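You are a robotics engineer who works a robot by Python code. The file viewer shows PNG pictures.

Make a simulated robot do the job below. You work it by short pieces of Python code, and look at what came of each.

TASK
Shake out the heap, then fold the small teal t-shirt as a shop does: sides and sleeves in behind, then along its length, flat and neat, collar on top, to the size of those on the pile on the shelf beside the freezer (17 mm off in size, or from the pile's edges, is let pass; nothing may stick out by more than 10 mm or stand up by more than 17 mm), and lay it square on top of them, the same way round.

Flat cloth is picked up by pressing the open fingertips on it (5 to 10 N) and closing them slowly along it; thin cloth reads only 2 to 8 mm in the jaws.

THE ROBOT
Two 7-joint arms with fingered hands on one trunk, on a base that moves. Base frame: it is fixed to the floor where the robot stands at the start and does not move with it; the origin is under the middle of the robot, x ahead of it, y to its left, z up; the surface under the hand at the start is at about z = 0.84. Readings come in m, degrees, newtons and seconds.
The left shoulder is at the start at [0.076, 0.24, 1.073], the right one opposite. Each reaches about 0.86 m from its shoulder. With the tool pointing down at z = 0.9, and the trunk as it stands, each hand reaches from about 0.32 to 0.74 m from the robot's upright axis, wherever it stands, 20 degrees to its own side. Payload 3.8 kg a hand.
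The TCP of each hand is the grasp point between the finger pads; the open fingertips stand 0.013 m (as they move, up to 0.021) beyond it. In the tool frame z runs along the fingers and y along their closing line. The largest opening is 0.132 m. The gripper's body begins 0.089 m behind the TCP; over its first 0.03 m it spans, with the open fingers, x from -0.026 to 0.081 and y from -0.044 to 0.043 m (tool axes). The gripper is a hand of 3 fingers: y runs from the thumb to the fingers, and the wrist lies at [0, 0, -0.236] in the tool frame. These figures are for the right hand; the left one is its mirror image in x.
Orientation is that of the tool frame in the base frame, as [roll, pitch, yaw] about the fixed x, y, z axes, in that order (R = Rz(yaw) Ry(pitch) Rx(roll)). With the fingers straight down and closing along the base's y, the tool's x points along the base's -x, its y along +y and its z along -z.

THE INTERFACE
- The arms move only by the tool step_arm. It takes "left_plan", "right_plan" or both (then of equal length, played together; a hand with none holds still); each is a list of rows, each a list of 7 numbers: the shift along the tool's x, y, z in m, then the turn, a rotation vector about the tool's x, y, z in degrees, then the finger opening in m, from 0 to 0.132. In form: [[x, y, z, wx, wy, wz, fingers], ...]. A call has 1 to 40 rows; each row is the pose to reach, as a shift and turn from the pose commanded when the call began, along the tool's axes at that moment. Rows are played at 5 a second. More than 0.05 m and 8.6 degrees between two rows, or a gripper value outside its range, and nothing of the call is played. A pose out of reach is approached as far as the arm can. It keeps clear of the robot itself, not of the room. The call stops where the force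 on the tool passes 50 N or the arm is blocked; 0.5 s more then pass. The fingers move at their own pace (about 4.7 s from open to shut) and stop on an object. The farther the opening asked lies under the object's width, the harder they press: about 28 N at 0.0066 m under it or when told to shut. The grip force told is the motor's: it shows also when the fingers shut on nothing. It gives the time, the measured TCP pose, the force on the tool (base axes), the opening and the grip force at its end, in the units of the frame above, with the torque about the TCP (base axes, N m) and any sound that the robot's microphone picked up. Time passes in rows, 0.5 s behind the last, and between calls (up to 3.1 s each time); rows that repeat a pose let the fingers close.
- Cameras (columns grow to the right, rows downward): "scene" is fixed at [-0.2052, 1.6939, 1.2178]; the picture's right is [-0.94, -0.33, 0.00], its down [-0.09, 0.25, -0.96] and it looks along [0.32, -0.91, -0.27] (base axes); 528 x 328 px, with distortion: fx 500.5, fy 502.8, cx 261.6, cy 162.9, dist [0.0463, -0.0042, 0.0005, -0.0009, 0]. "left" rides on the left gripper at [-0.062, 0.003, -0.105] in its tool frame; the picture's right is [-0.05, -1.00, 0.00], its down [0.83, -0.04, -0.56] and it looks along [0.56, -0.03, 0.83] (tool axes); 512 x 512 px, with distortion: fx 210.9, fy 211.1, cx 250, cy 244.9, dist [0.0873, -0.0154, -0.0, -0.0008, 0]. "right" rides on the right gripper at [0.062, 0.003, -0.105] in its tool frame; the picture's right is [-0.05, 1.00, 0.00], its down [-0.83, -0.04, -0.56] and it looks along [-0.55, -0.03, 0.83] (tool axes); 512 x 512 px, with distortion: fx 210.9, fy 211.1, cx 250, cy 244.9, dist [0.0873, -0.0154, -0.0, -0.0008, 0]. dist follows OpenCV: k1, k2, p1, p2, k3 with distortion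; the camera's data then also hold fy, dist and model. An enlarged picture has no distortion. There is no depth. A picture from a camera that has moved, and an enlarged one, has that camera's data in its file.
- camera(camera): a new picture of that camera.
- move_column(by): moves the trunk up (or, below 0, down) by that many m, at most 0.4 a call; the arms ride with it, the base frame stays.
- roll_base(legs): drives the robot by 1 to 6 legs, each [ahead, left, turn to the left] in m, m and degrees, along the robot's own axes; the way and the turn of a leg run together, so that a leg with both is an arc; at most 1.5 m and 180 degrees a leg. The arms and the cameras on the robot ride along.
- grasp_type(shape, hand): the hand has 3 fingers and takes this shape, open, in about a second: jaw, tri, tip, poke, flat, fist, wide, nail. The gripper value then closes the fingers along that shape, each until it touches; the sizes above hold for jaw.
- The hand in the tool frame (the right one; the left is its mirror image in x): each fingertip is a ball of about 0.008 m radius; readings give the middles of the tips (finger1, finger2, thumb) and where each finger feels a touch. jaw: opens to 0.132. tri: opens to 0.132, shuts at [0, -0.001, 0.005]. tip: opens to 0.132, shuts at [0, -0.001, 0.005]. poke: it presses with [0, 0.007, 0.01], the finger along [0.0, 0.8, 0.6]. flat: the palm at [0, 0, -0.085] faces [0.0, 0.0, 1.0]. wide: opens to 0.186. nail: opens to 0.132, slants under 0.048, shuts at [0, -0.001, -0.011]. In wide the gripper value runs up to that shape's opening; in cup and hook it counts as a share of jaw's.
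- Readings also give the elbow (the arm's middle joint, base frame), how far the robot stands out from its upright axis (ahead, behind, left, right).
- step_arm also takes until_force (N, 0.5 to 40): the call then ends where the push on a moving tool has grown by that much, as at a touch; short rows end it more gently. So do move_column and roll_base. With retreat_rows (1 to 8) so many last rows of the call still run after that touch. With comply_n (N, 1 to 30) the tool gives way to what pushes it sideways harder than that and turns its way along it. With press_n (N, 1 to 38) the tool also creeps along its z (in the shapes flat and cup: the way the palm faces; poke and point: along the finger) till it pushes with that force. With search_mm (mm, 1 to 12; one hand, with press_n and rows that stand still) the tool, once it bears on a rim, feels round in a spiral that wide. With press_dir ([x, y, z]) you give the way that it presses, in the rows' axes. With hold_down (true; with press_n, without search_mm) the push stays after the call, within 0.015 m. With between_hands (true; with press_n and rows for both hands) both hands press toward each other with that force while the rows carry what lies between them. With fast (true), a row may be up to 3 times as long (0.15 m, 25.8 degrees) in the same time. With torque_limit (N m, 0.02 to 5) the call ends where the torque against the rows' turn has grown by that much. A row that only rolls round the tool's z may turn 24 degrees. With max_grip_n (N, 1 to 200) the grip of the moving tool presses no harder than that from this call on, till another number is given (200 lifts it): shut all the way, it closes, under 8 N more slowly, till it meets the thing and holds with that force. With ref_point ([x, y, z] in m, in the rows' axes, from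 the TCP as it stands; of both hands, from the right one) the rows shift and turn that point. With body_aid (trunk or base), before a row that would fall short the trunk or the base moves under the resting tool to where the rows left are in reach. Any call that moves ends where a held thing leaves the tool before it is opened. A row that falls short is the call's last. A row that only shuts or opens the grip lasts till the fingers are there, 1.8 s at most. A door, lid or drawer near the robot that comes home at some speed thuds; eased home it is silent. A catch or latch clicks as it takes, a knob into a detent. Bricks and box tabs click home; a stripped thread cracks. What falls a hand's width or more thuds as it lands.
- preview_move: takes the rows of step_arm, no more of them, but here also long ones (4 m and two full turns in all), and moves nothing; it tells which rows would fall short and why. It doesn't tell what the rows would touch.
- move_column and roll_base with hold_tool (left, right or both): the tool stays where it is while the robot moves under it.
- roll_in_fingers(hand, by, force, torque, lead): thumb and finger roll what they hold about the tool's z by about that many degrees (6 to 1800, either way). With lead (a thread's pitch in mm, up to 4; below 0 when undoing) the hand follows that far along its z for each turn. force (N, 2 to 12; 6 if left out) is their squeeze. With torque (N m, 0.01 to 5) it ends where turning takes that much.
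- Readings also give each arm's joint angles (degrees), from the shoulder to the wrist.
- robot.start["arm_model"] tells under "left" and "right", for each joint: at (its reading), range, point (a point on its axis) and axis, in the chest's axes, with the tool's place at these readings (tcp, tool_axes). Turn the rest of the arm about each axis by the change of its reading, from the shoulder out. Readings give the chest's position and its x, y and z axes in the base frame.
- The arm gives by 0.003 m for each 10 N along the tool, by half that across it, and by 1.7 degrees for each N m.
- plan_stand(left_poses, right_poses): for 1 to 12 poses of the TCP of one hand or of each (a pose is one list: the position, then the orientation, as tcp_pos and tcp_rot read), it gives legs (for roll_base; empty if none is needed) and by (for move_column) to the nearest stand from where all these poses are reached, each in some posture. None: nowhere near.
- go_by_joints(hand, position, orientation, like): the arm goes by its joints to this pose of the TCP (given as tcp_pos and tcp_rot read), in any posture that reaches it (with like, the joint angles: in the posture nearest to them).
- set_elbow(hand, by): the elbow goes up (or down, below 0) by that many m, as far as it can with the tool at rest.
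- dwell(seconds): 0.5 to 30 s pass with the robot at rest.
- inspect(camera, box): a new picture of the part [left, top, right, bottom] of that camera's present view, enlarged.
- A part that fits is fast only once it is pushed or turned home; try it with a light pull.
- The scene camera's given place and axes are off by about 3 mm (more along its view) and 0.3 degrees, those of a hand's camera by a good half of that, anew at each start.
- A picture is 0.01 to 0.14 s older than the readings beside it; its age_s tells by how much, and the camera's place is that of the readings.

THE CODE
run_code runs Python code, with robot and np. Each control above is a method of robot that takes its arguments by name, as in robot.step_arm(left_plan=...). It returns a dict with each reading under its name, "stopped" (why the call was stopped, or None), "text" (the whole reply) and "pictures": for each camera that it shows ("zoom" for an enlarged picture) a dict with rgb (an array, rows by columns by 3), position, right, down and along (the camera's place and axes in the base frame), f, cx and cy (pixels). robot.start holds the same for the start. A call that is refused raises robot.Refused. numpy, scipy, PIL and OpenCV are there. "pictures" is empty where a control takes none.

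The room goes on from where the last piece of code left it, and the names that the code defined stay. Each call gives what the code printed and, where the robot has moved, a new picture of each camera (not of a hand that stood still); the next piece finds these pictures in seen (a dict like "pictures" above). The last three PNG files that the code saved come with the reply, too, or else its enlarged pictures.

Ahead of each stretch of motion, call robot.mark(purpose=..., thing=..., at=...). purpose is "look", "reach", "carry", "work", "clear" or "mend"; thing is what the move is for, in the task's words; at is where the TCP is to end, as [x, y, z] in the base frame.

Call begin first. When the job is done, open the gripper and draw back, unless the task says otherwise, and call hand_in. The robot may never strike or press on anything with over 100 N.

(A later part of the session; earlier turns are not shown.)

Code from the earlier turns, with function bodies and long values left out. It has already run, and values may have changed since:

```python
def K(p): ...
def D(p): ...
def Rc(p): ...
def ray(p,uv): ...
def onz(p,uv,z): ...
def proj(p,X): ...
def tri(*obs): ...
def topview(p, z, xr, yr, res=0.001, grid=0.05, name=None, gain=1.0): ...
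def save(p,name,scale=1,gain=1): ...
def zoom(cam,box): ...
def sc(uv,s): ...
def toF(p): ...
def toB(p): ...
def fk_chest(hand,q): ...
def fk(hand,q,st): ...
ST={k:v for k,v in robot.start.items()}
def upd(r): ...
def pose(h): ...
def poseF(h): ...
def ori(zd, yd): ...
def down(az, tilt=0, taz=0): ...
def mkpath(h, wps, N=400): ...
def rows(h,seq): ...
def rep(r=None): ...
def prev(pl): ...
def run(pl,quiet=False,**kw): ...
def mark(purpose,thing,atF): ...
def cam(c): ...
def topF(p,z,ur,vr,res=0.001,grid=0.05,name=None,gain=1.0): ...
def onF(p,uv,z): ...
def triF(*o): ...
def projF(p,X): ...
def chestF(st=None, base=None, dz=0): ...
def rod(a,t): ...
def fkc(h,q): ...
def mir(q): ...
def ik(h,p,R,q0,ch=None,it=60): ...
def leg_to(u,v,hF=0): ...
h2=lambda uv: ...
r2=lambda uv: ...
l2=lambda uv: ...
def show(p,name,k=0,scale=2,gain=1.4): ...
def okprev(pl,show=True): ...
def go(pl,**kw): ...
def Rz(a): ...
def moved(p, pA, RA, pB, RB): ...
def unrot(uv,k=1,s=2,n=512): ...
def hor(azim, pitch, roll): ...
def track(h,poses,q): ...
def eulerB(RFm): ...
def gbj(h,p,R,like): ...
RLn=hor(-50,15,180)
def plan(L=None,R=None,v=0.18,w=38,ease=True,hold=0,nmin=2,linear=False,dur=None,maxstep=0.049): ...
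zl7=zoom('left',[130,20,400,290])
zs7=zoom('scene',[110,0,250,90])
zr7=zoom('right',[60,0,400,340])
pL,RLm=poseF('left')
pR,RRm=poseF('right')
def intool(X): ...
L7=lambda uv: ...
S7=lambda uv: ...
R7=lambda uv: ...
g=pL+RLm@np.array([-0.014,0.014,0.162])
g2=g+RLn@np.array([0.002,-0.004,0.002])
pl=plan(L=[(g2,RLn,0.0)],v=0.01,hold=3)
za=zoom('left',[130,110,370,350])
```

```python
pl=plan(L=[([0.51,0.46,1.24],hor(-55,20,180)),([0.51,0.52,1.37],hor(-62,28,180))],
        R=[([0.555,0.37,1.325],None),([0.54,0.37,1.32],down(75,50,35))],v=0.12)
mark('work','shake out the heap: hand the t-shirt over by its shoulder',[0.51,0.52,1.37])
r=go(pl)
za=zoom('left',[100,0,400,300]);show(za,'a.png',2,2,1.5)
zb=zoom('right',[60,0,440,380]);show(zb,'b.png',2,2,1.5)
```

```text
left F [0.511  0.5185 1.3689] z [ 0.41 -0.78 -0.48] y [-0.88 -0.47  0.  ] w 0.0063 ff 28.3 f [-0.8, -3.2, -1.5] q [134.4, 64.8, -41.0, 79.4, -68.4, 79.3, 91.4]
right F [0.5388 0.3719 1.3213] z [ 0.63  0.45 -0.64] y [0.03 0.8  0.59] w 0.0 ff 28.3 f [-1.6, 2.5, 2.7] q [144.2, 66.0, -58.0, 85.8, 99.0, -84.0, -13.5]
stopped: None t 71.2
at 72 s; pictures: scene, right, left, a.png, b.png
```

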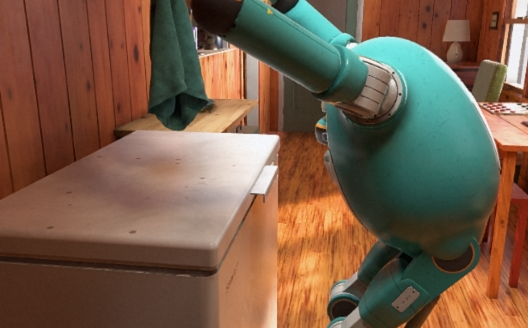

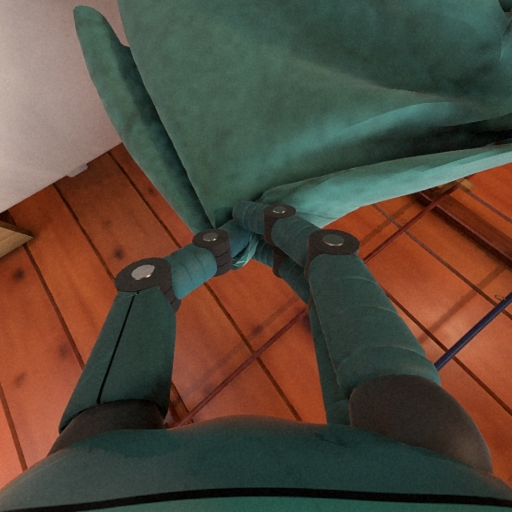

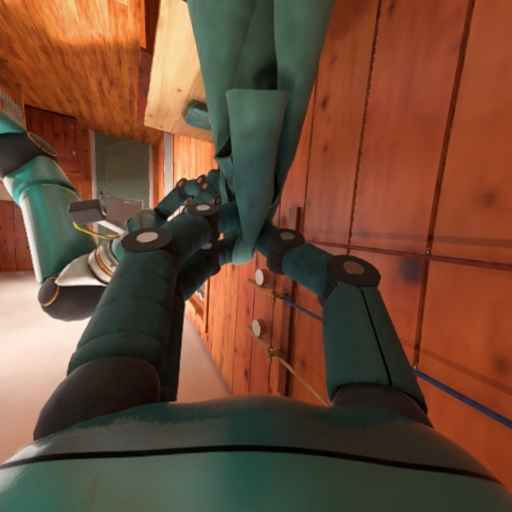

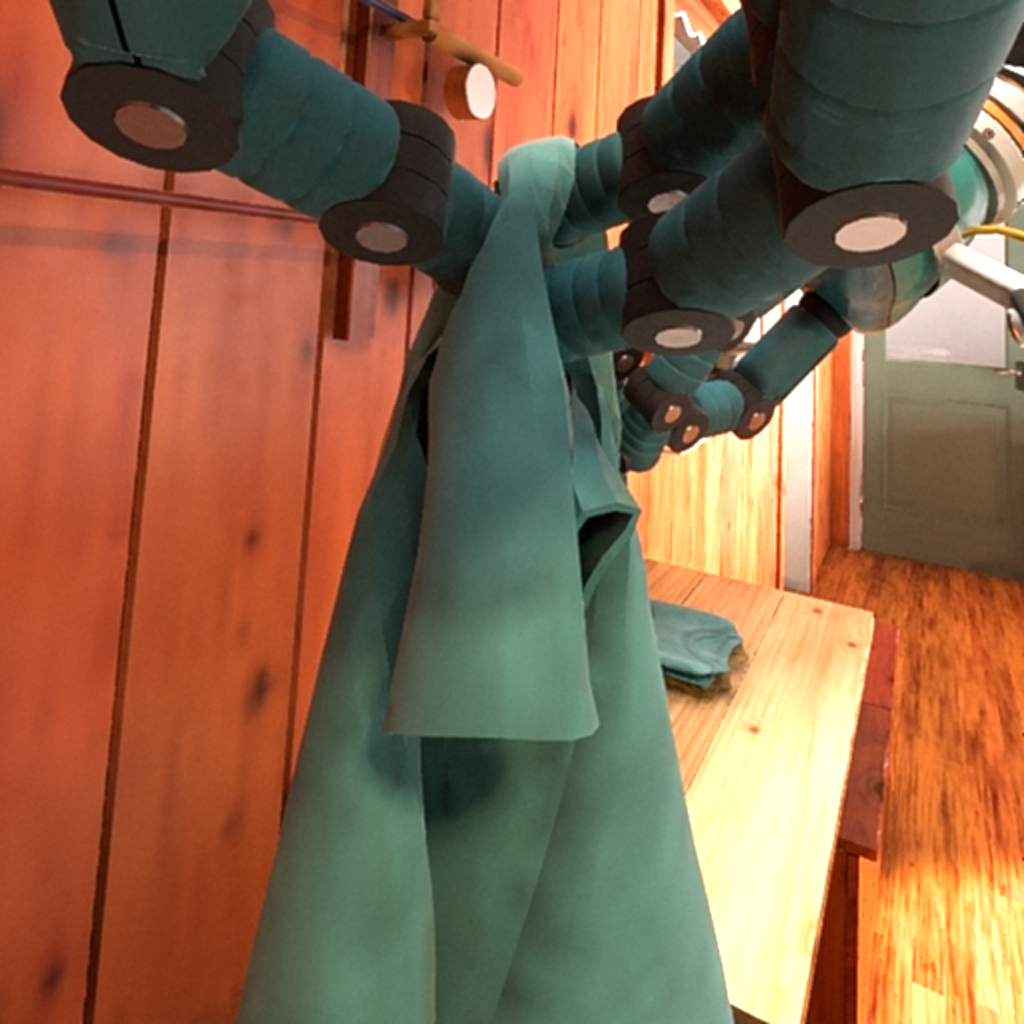

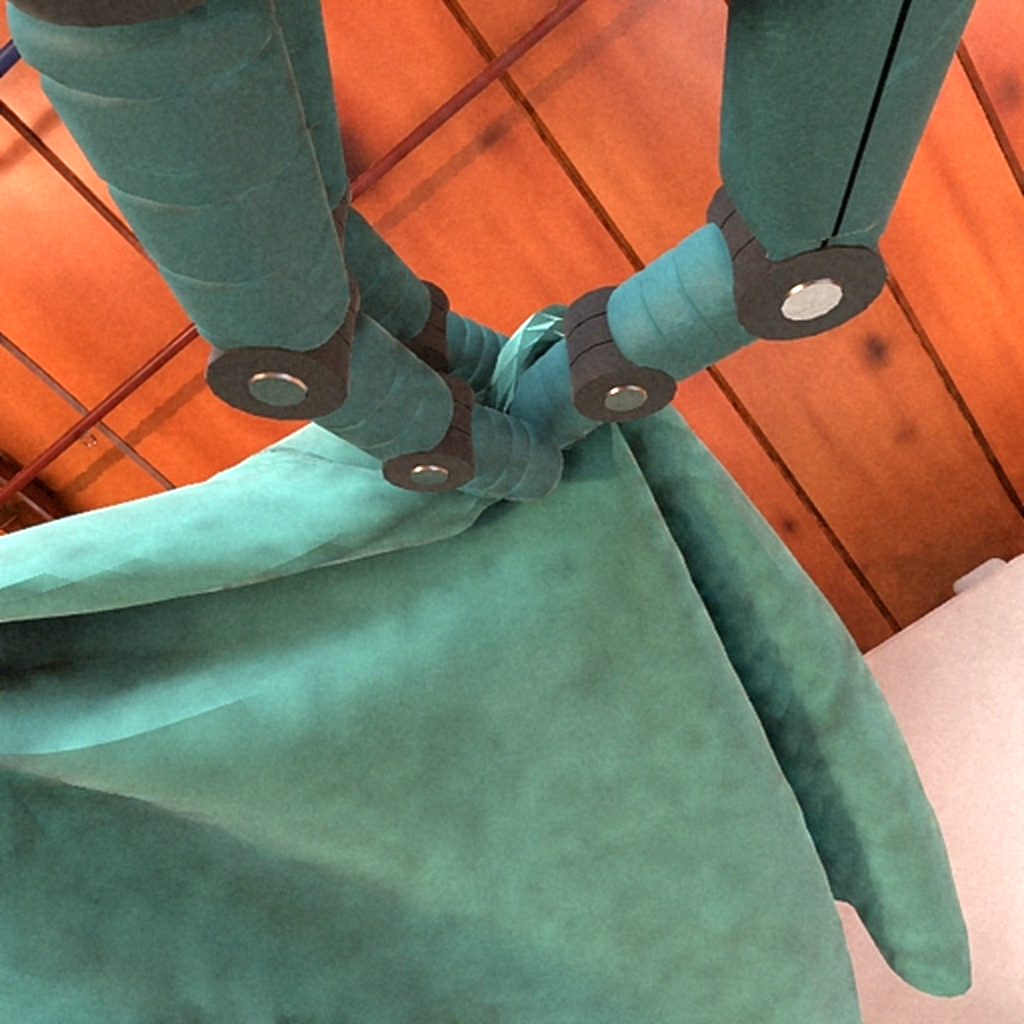

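```python
pL,RLm=poseF('left');pR,RRm=poseF('right')
RRn=hor(55,12,0)
plR=[(pR+[0,0.02,-0.01],RRm,0.04),(pR-0.07*RRm[:,2]+[0,0.0,-0.05],RRm,0.05),([0.42,0.32,1.15],RRn,0.05)]
plL=[(pL,RLm),(pL+[0,0,0.005],hor(-70,28,180)),([0.52,0.52,1.38],hor(-95,30,180))]
pl=plan(L=plL,R=plR,v=0.11,w=30)
mark('reach','free shoulder of the t-shirt',[0.42,0.32,1.15])
r=go(pl)
```

```text
left F [0.5202 0.5212 1.3817] z [-0.07 -0.87 -0.49] y [-1.    0.09 -0.  ] w 0.0059 ff 28.0 f [-1.3, 0.0, 1.4] q [143.6, 45.5, -38.1, 28.9, -56.4, 107.6, 47.3]
right F [0.4208 0.3182 1.1496] z [ 0.57  0.8  -0.21] y [-0.81  0.58  0.  ] w 0.0485 ff 0.1 f [-0.5, -0.8, 0.6] q [110.6, 117.8, -65.5, 141.6, 132.4, -12.6, -106.2]
stopped: None t 77.5
at 78 s; pictures: scene, right, left
```

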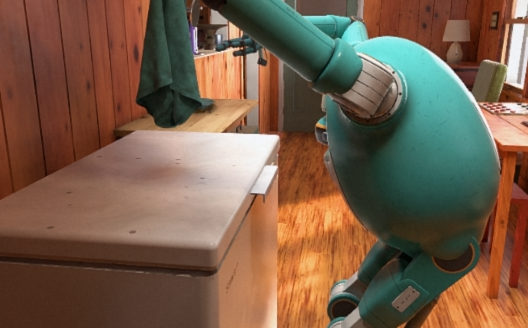

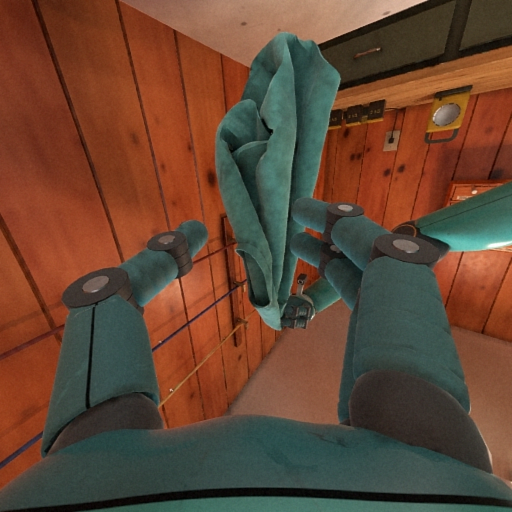

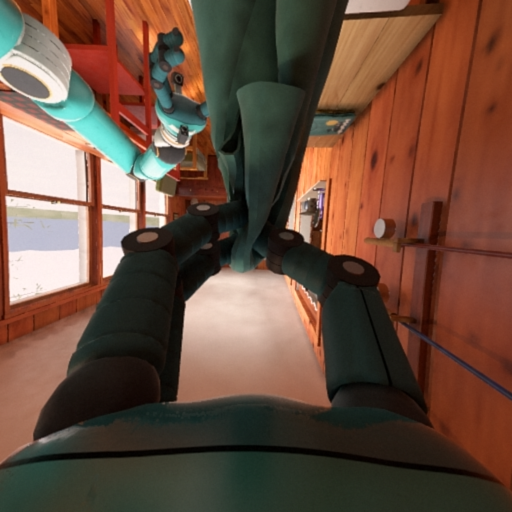

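```python
zr8=zoom('right',[90,0,410,320]);show(zr8,'a.png',2,2,1.5)
zs8=zoom('scene',[100,0,290,170]);show(zs8,'b.png',0,2,1.6)
```

```text
at 78 s; pictures: a.png, b.png
```

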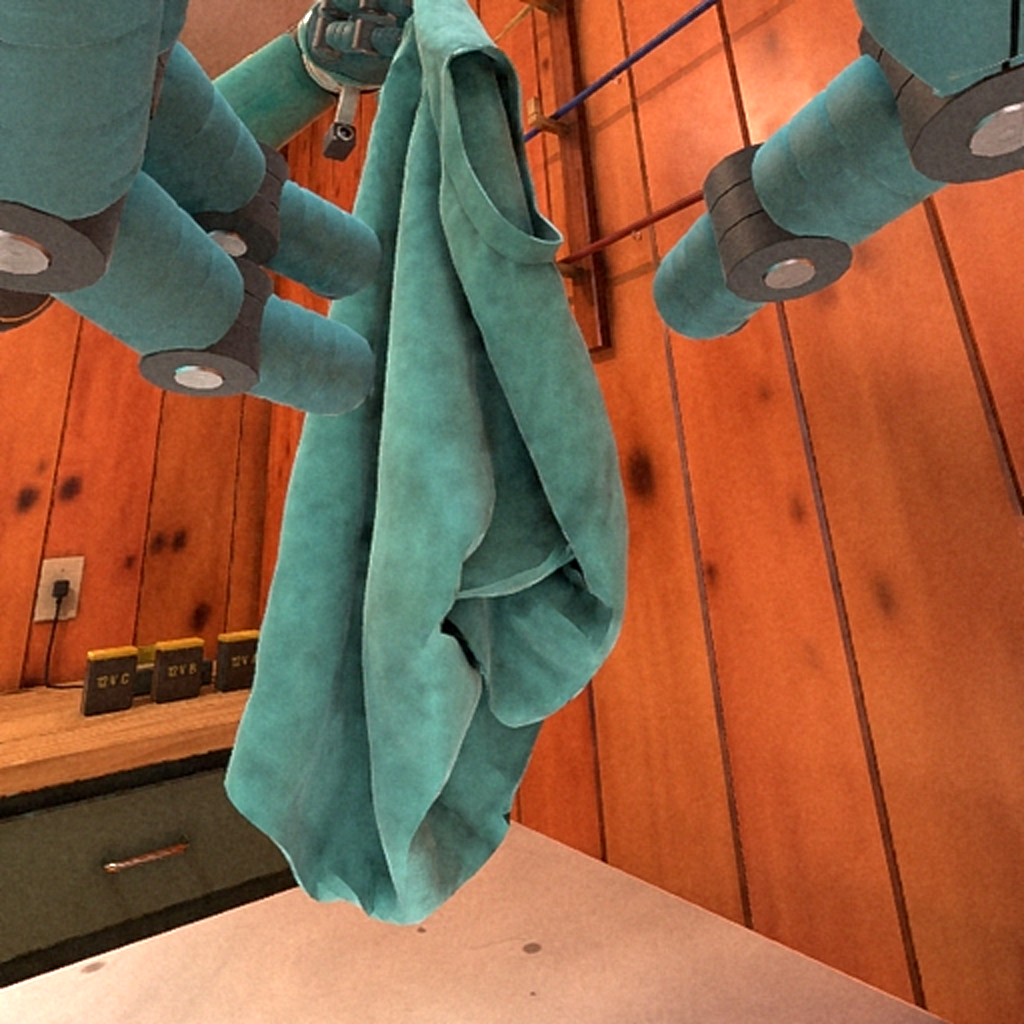

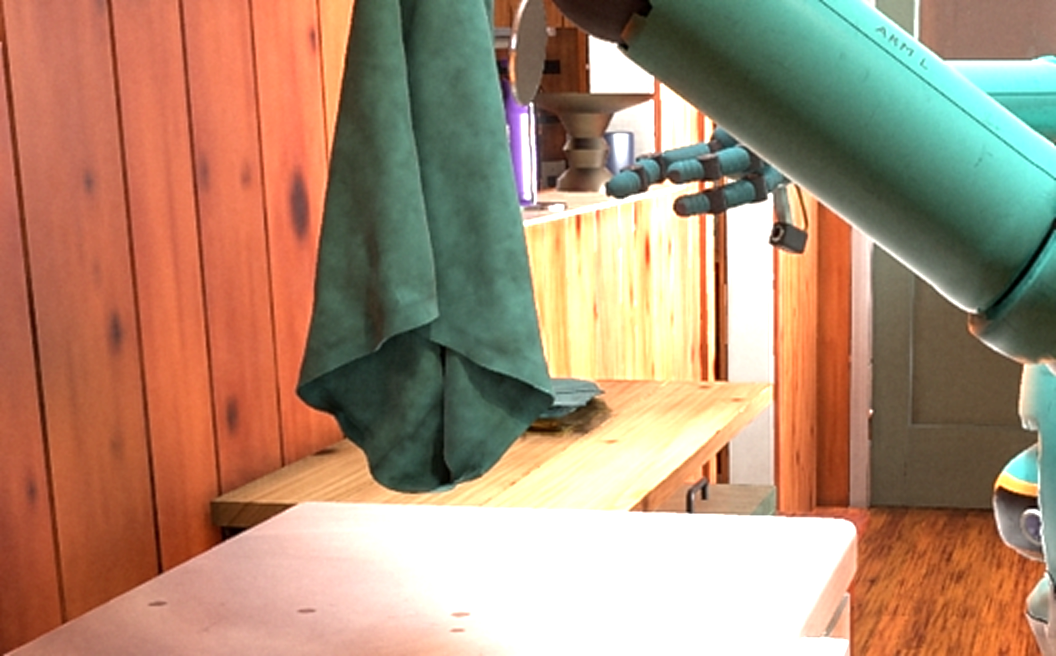

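```python
za=zoom('right',[200,70,320,190]);show(za,'a.png',2,2,1.6)
zb=zoom('right',[190,150,330,290]);show(zb,'b.png',2,2,1.6)
zc=zoom('left',[150,0,350,200]);show(zc,'c.png',2,2,2.2)
```

```text
at 78 s; pictures: a.png, b.png, c.png
```

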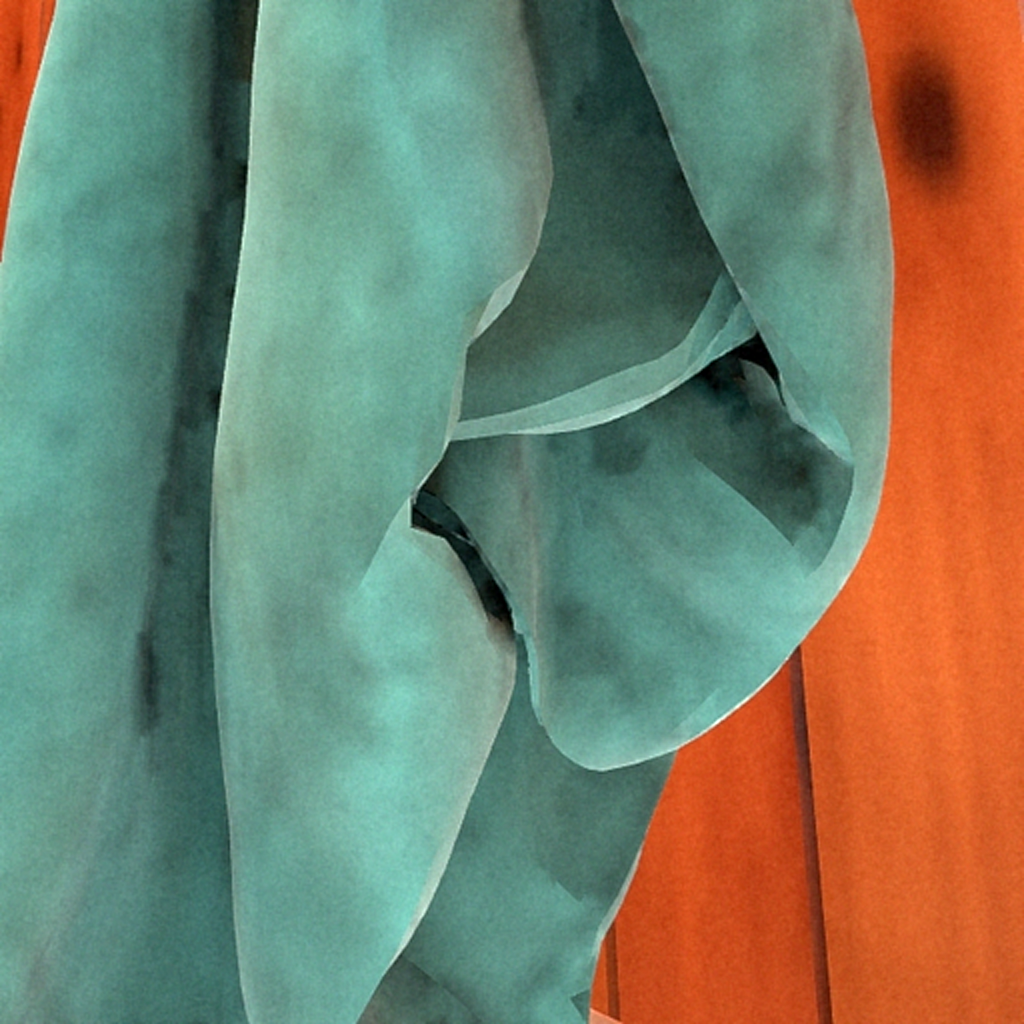

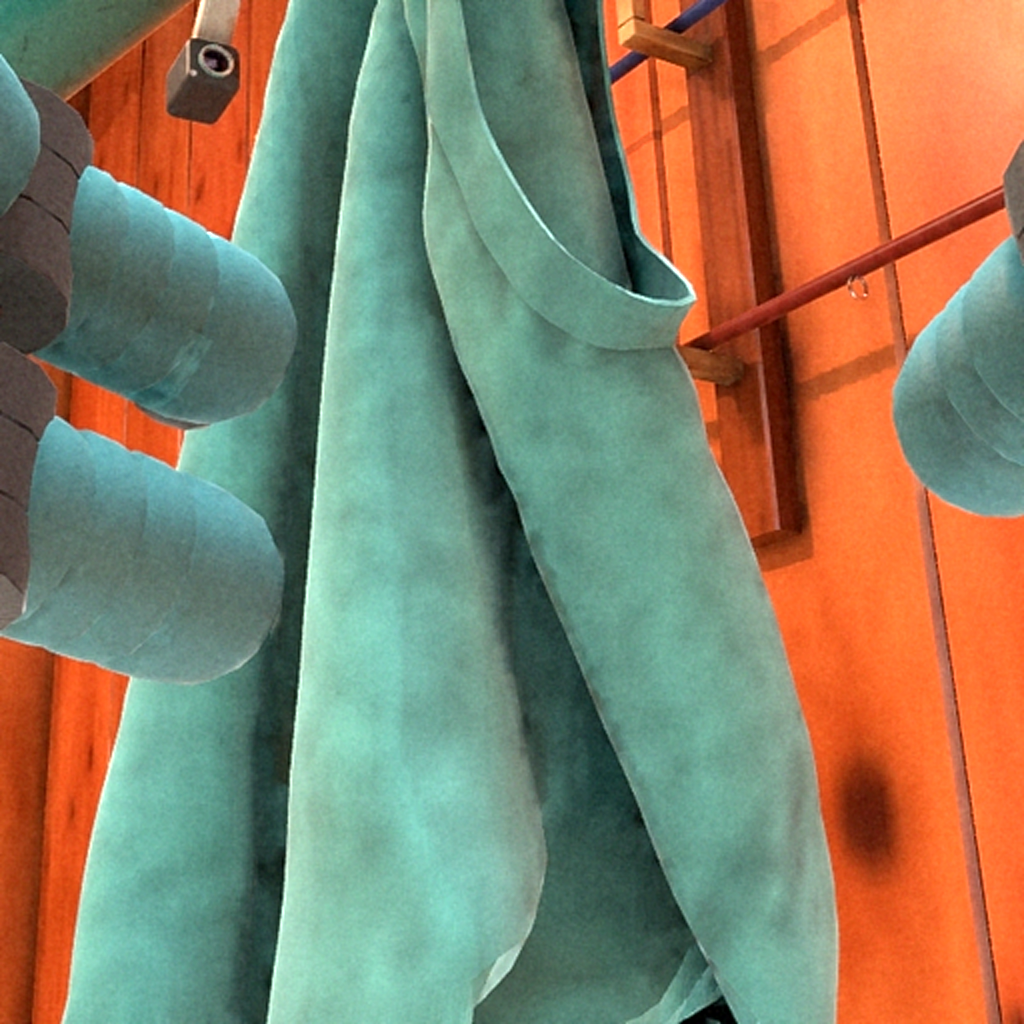

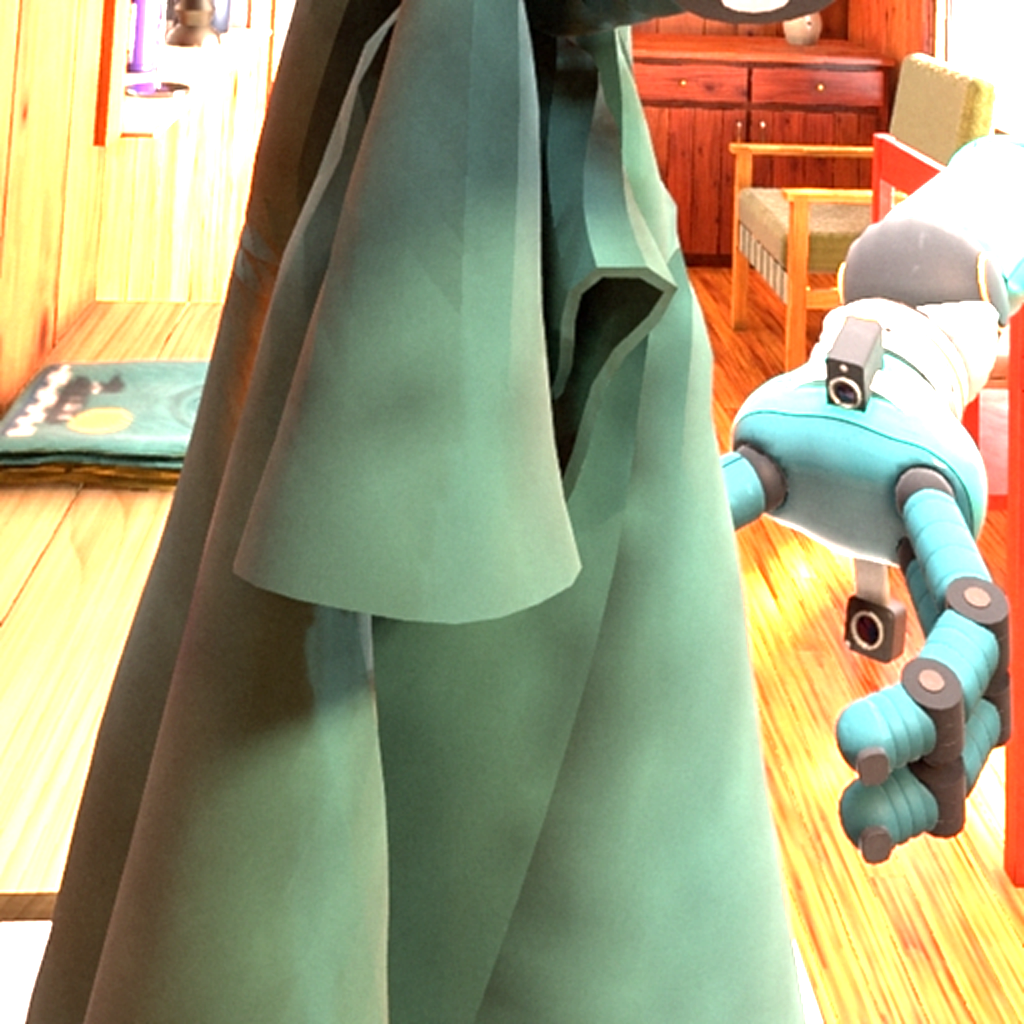

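```python
pL8,RL8=poseF('left');pR8,RR8=poseF('right')
R8=lambda uv:(zr8,unrot(uv,2))
o=toF(zr8['position'])
for nm,uv in(('neckB',(480,50)),('neckA',(561,243)),('sh',(626,540)),('cuff',(520,725))):
    d=toF(ray(zr8,unrot(uv,2))[0])
    for t in(0.22,0.26,0.30):
        X=o+d*t;print(nm,t,X,np.linalg.norm(X-pL8).round(3))
```

```text
neckB 0.22 [0.4507 0.3684 1.2455] 0.216
neckB 0.26 [0.469  0.3943 1.2698] 0.177
neckB 0.3 [0.4874 0.4203 1.2941] 0.138
neckA 0.22 [0.4852 0.3785 1.1937] 0.239
neckA 0.26 [0.5098 0.4063 1.2086] 0.208
neckA 0.3 [0.5345 0.4341 1.2235] 0.181
sh 0.22 [0.5039 0.3826 1.1074] 0.308
sh 0.26 [0.5319 0.4111 1.1066] 0.297
sh 0.3 [0.5599 0.4397 1.1058] 0.29
cuff 0.22 [0.4758 0.3996 1.0647] 0.342
cuff 0.26 [0.4988 0.4313 1.0561] 0.338
cuff 0.3 [0.5217 0.4629 1.0475] 0.339
at 78 s; pictures: none, as the robot has not moved
```

```python
RRn=hor(82,22,0)
pre=np.array([0.485,0.425,1.108])-0.12*RRn[:,2]
pl=plan(L=[([0.475,0.53,1.38],hor(-102,30,180))],R=[(pre,RRn,0.05)],v=0.06,w=20)
print(okprev(pl));track('right',[(pre,RRn),(pre+0.13*RRn[:,2],RRn)],ST['right_joint angles'])
mark('reach','free shoulder of the t-shirt',pre)
r=go(pl)
```

```text
10 rows: ['every row is in reach']
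True
right [0.47 0.31 1.15] [  88.   91.  -35.  106.  149.  -58. -136.] 0.0 0.0 [ 0.21 -0.06  1.13]
right [0.49 0.43 1.1 ] [  88.   68.  -34.  110.  119.  -51. -115.] 0.0 0.0 [ 0.3  -0.01  1.07]
left F [0.4746 0.53   1.3794] z [-0.18 -0.85 -0.5 ] y [-0.98  0.21 -0.  ] w 0.0059 ff 27.8 f [-1.2, -0.3, 1.4] q [138.7, 49.7, -34.1, 42.1, -50.2, 108.6, 52.9]
right F [0.4687 0.3154 1.1531] z [ 0.13  0.92 -0.37] y [-0.99  0.13 -0.01] w 0.0485 ff 0.0 f [-0.2, -0.4, 0.8] q [123.5, 97.4, -79.7, 107.1, 164.1, -52.6, -150.4]
stopped: None t 80.2
at 80 s; pictures: scene, right, left
```

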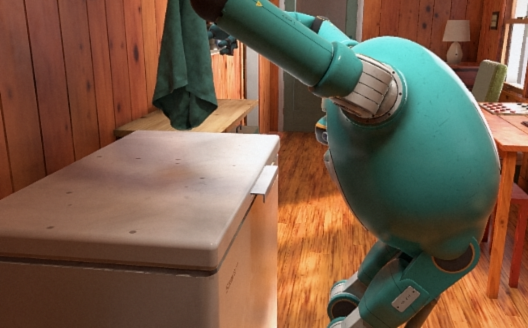

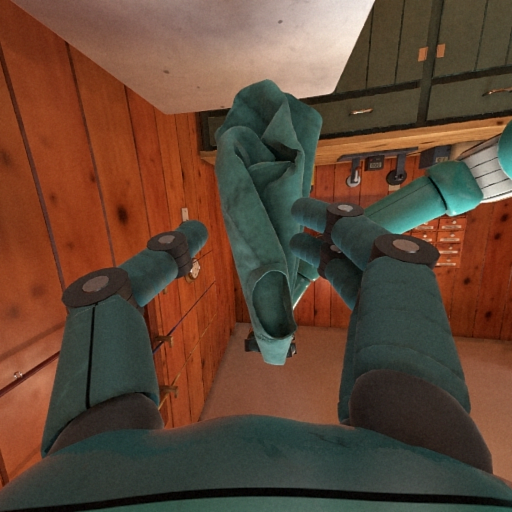

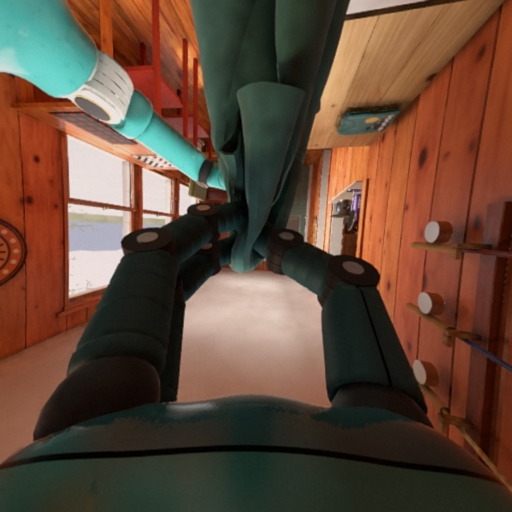

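```python
zr9=zoom('right',[110,20,390,300]);show(zr9,'a.png',2,2,1.5)
zs9=zoom('scene',[120,0,310,170]);show(zs9,'b.png',0,2,1.6)
```

```text
at 81 s; pictures: a.png, b.png
```

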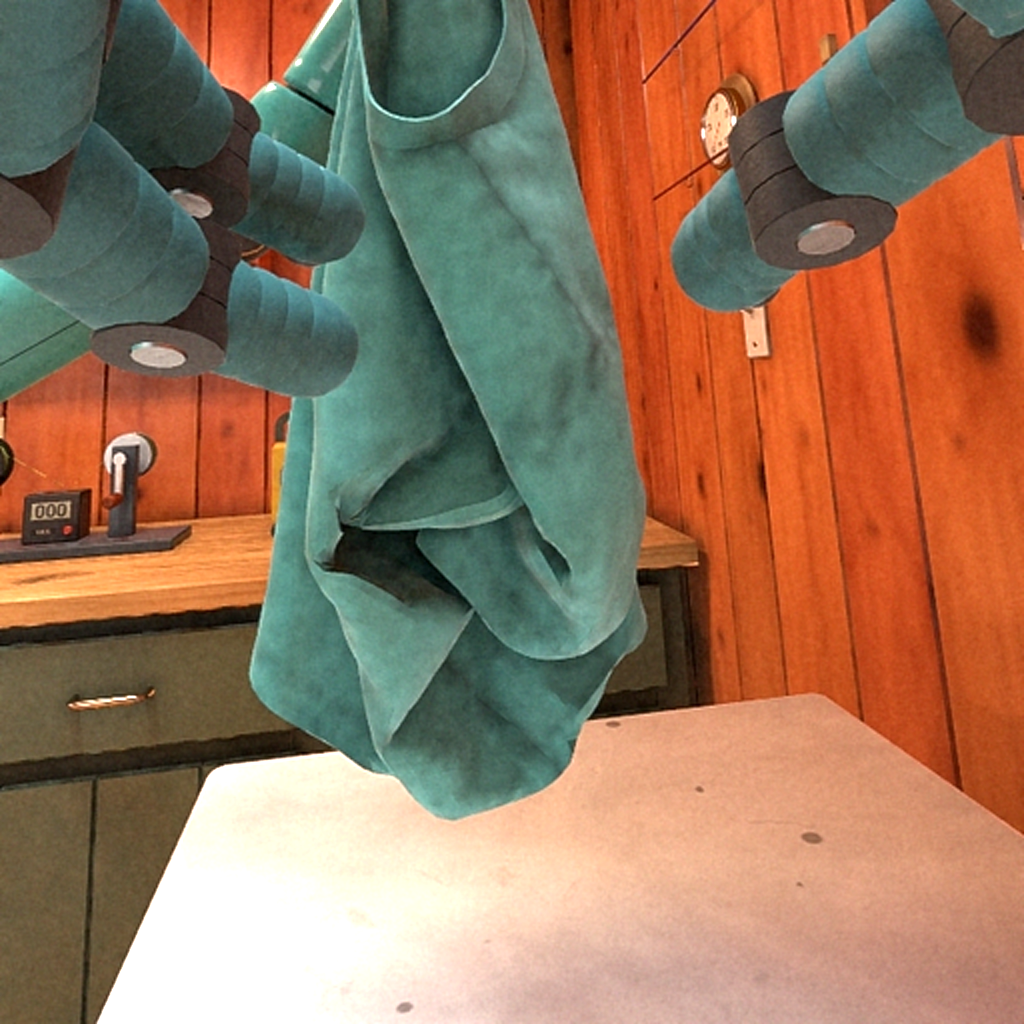

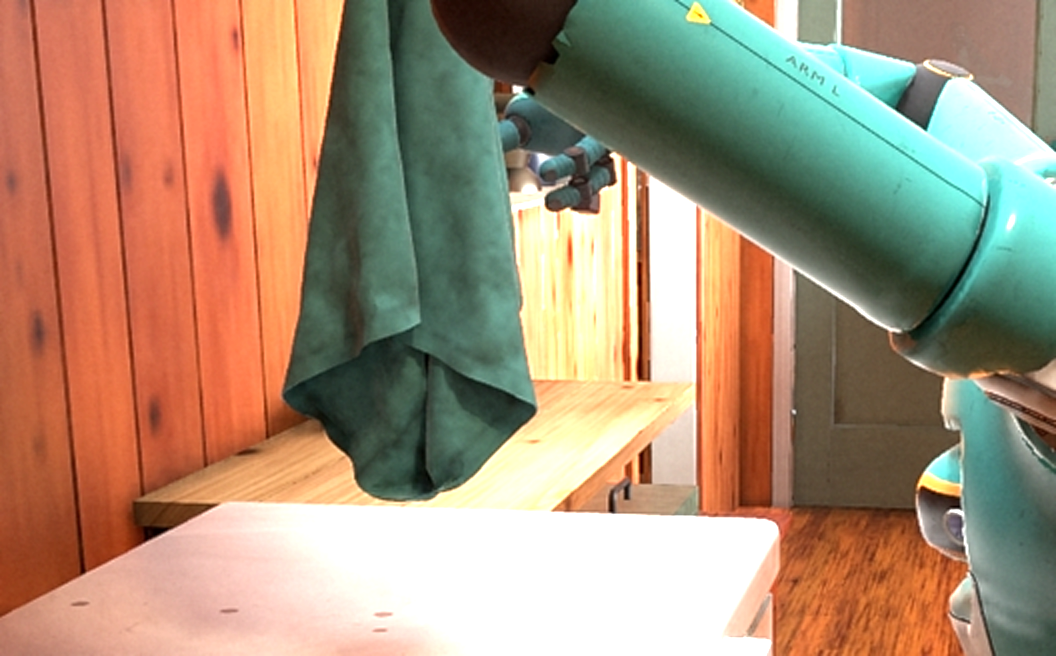

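```python
pL9,RL9=poseF('left');pR9,RR9=poseF('right')
m8=moved(zr8,pL8,RL8,pL9,RL9)
M8=lambda uv:(m8,unrot(uv,2));R9=lambda uv:(zr9,unrot(uv,2))
def intoolR(X): return RR9.T@(X-pR9)
for nm,o in [('neckA',[M8((561,243)),R9((440,115))]),
             ('neckA base',[M8((555,262)),R9((455,145))]),
             ('band right',[M8((572,553)),R9((516,492))]),
             ('fold end',[M8((612,607)),R9((570,570))]),
             ('band left',[M8((457,597)),R9((345,526))]),
             ('cuff',[M8((520,726)),R9((545,659))]),
             ('dimple',[M8((598,455)),R9((583,370))]),
             ('sh',[M8((626,540)),R9((625,470))]),
             ]:
    X,e=triF(*o);print(nm,X,e,intoolR(X),'d grip',np.linalg.norm(X-pL9).round(3))
za=zoom('right',[200,115,300,215]);show(za,'a.png',2,2,1.6)
```

```text
neckA [0.4669 0.4329 1.2157] [0.0012, 0.0012] [-0.1017  0.0173  0.0843] d grip 0.19
neckA base [0.4718 0.4417 1.21  ] [0.0001, 0.0001] [-0.0999  0.0136  0.0951] d grip 0.191
band right [0.4902 0.4629 1.0997] [0.0005, 0.0005] [-0.0064 -0.0011  0.1582] d grip 0.288
fold end [0.5052 0.4577 1.0778] [0.0011, 0.0011] [ 0.0153 -0.0166  0.1635] d grip 0.312
band left [0.4362 0.4679 1.0908] [0.002, 0.002] [0.0025 0.0532 0.1593] d grip 0.298
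cuff [0.5068 0.5163 1.0328] [0.0006, 0.0006] [ 0.0351 -0.01    0.2345] d grip 0.348
dimple [0.5155 0.466  1.1376] [0.0003, 0.0003] [-0.0437 -0.026   0.1501] d grip 0.253
sh [0.5279 0.4659 1.1034] [0.0011, 0.0011] [-0.0125 -0.0381  0.1644] d grip 0.288
at 81 s; pictures: a.png
```

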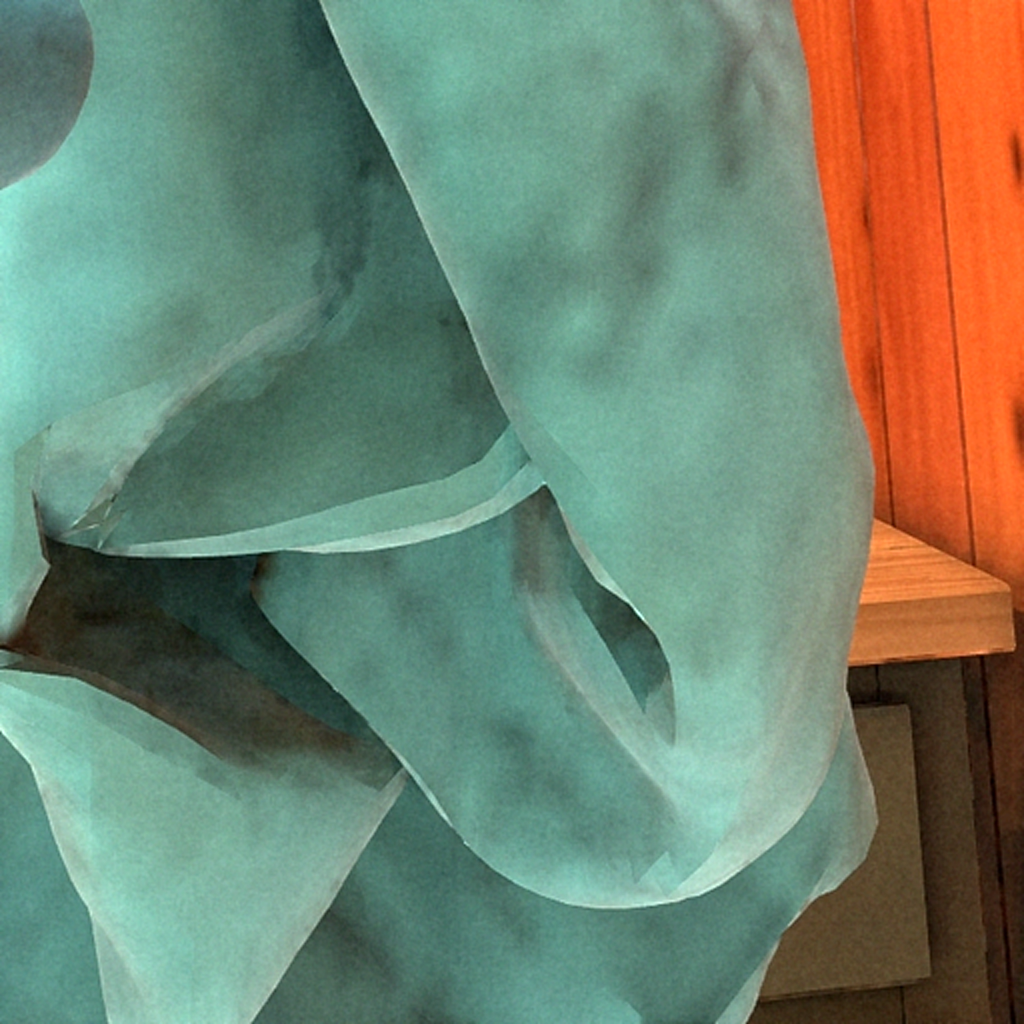

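```python
RRg=hor(86,20,0)
g=pR9+RR9@np.array([-0.018,-0.027,0.168])
pl=plan(R=[(g-0.06*RRg[:,2],RRg,0.052),(g,RRg,0.052)],v=[0.09,0.05])
mark('reach','free shoulder of the t-shirt',g)
r=go(pl)
za=zoom('right',[130,110,370,350]);show(za,'a.png',2,2,1.6)
```

```text
left F [0.4751 0.5301 1.3798] z [-0.18 -0.85 -0.5 ] y [-0.98  0.21  0.  ] w 0.0059 ff 27.6 f [-1.4, -0.4, 1.4] q [139.0, 49.5, -34.1, 41.6, -50.3, 108.8, 52.7]
right F [0.5183 0.4721 1.1068] z [ 0.07  0.94 -0.35] y [-1.    0.07  0.01] w 0.05 ff 0.0 f [-0.3, -0.7, 0.3] q [104.0, 66.7, -55.2, 99.9, 135.3, -44.0, -130.4]
stopped: None t 84.8
at 85 s; pictures: scene, right, a.png
```

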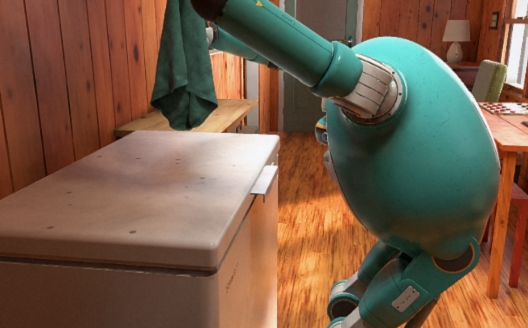

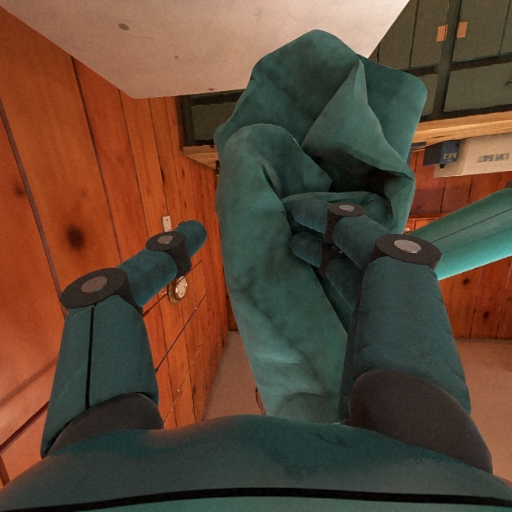

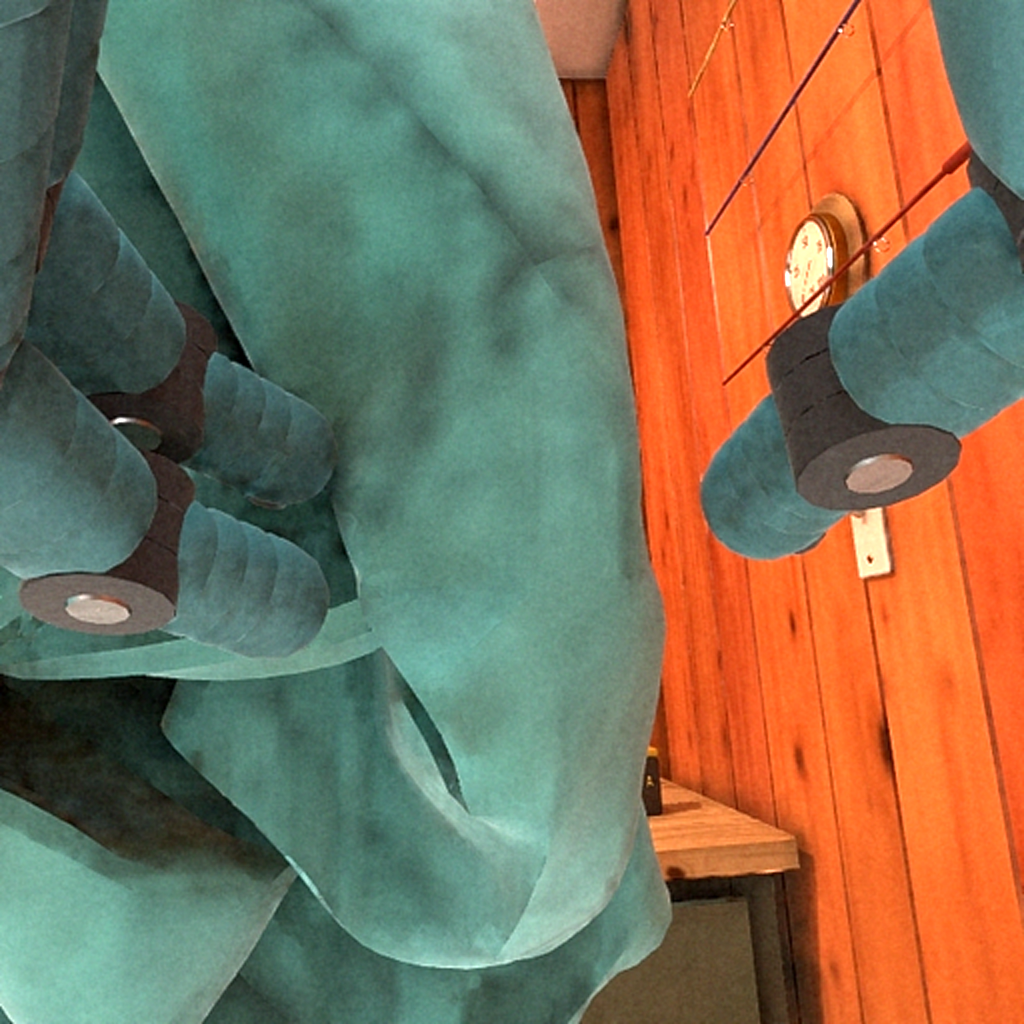

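```python
g2=g+RRg@np.array([0.0,-0.002,0.002])
pl=plan(R=[(g2,RRg,0.0)],v=0.01,hold=3)
mark('reach','free shoulder of the t-shirt',g2)
r=run(pl)
za=zoom('right',[130,110,370,350]);show(za,'a.png',2,2,1.6)
```

```text
left F [0.4751 0.5301 1.3798] z [-0.18 -0.85 -0.5 ] y [-0.98  0.21  0.  ] w 0.0059 ff 28.1 f [-1.3, -0.4, 1.2] q [139.0, 49.5, -34.1, 41.6, -50.3, 108.8, 52.7]
right F [0.5199 0.4746 1.1061] z [ 0.06  0.94 -0.34] y [-1.    0.07 -0.  ] w 0.01 ff 27.4 f [-0.9, -0.4, 0.4] q [103.4, 65.9, -54.6, 99.2, 135.5, -44.1, -131.7]
stopped: None t 88.2
at 88 s; pictures: scene, right, a.png
```

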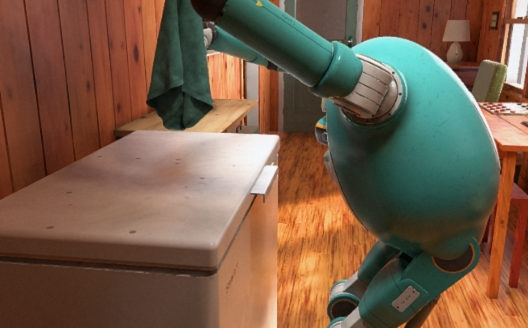

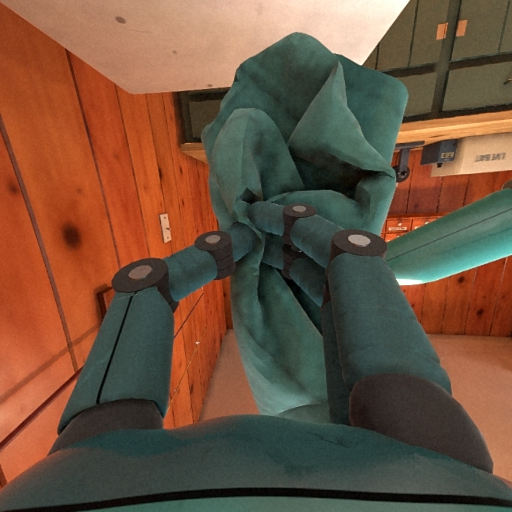

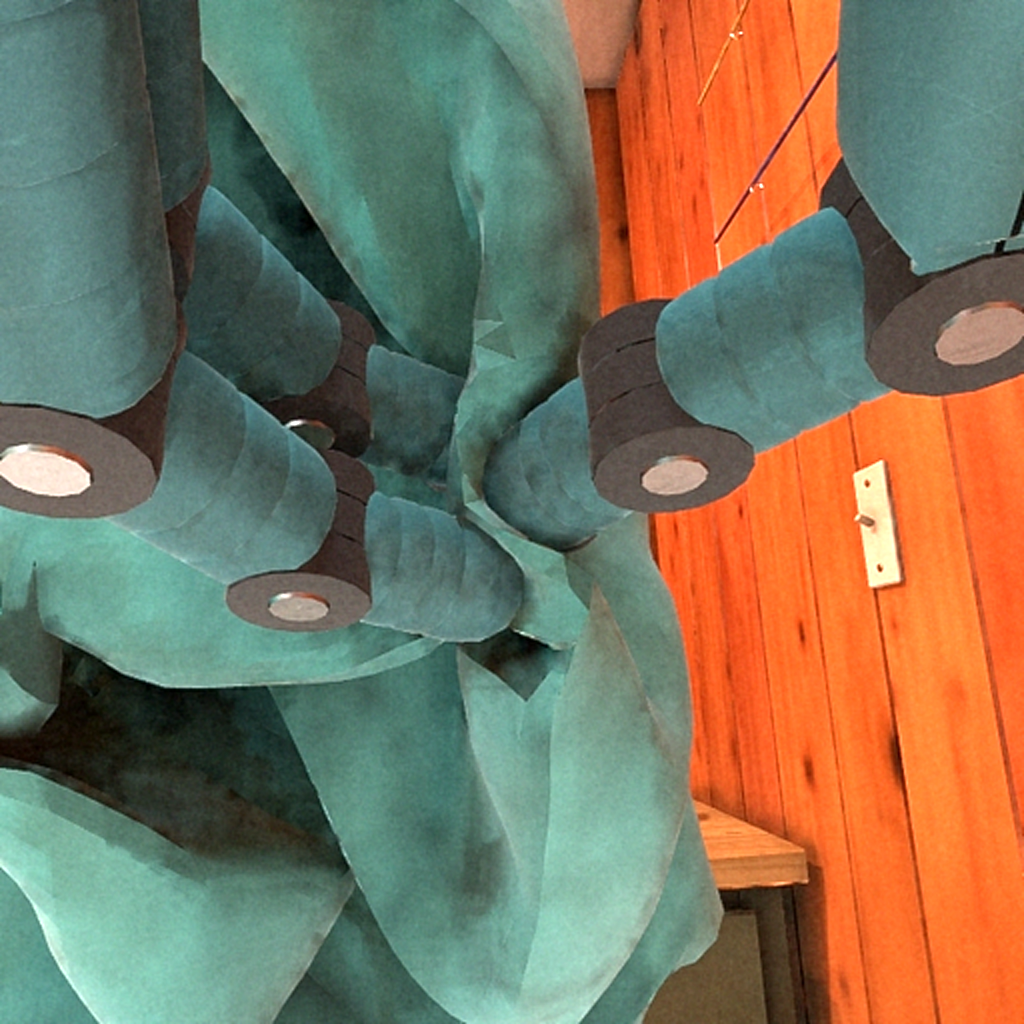

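```python
pL,RLm=poseF('left');pR,RRm=poseF('right');print(np.linalg.norm(pL-pR))
RLh=hor(-65,35,180);RRh=hor(65,35,0)
plL=[([0.46,0.555,1.355],hor(-90,32,180)),([0.44,0.58,1.33],hor(-76,34,180)),([0.42,0.595,1.315],RLh)]
plR=[([0.49,0.42,1.14],hor(80,25,0)),([0.45,0.35,1.22],hor(72,30,0)),([0.42,0.325,1.315],RRh)]
pl=plan(L=plL,R=plR,v=0.13,w=30)
print([round(float(np.linalg.norm(a[0]-b[0])),3) for a,b in zip(pl['left'],pl['right'])])
mark('work','shake out the t-shirt: spread it by its shoulders',[0.42,0.325,1.315])
r=go(pl)
```

```text
0.2828413866462967
[0.28, 0.271, 0.262, 0.255, 0.252, 0.251, 0.252, 0.254, 0.256, 0.258, 0.261, 0.266, 0.269, 0.27]
left F [0.4193 0.5952 1.3152] z [ 0.34 -0.74 -0.58] y [-0.91 -0.42  0.  ] w 0.0059 ff 27.9 f [-1.4, -0.1, 1.1] q [125.0, 82.1, -32.8, 97.6, -55.1, 84.7, 92.9]
right F [0.4189 0.3256 1.3154] z [ 0.35  0.74 -0.57] y [-0.91  0.42 -0.  ] w 0.0096 ff 28.0 f [-0.4, -0.5, -0.2] q [138.0, 87.1, -52.5, 98.7, 131.4, -77.0, -91.7]
stopped: None t 91.5
at 92 s; pictures: scene, right, left
```

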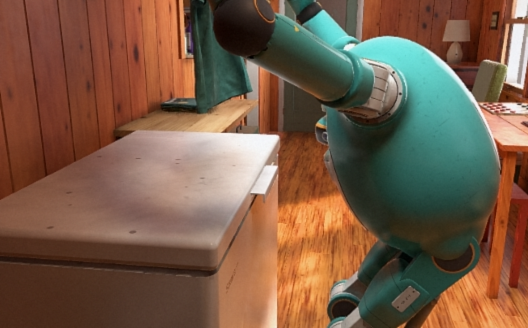

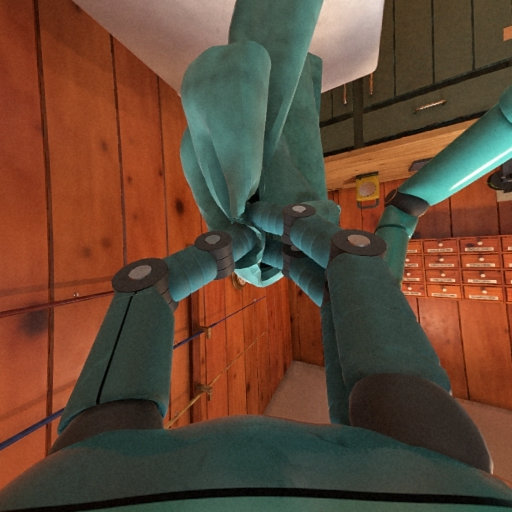

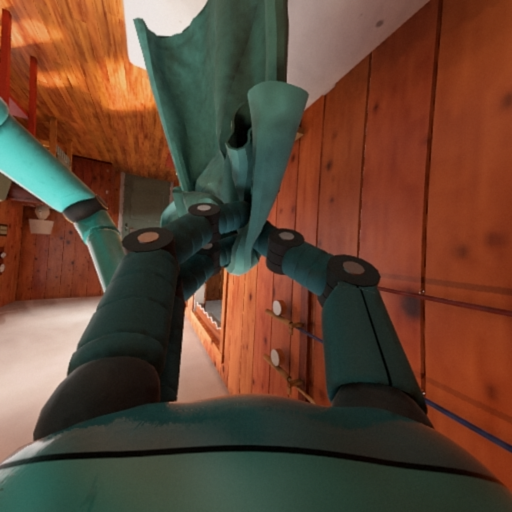

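```python
pL,RLm=poseF('left');pR,RRm=poseF('right')
a=np.array([0.42,0.603,1.315]);b=np.array([0.42,0.317,1.315])
offs=[(0,0.5,0),(0,1,0),(0.02,1,0.04),(-0.02,1,-0.035),(0.02,1,0.04),(-0.02,1,-0.035),(0.02,1,0.04),(-0.02,1,-0.035),(0,1,0),(0,1,0),(0,1,0),(0,1,0)]
pl={'left':[(pL+(a-pL)*k+[du,0,dz],RLh,0.0) for du,k,dz in offs],'right':[(pR+(b-pR)*k+[du,0,dz],RRh,0.0) for du,k,dz in offs]}
mark('work','shake out the t-shirt',b)
r=run(pl,fast=True)
```

```text
left F [0.4201 0.6029 1.3148] z [ 0.35 -0.74 -0.57] y [-0.9  -0.43 -0.  ] w 0.0059 ff 28.0 f [-1.3, 0.1, 1.2] q [123.3, 82.5, -30.8, 97.7, -55.7, 85.5, 92.6]
right F [0.4201 0.317  1.3148] z [ 0.35  0.74 -0.57] y [-0.91  0.42 -0.  ] w 0.0096 ff 27.4 f [0.4, -0.6, -0.4] q [136.0, 87.8, -50.7, 98.3, 131.6, -77.8, -92.7]
stopped: None t 94.8
at 95 s; pictures: scene, right, left
```

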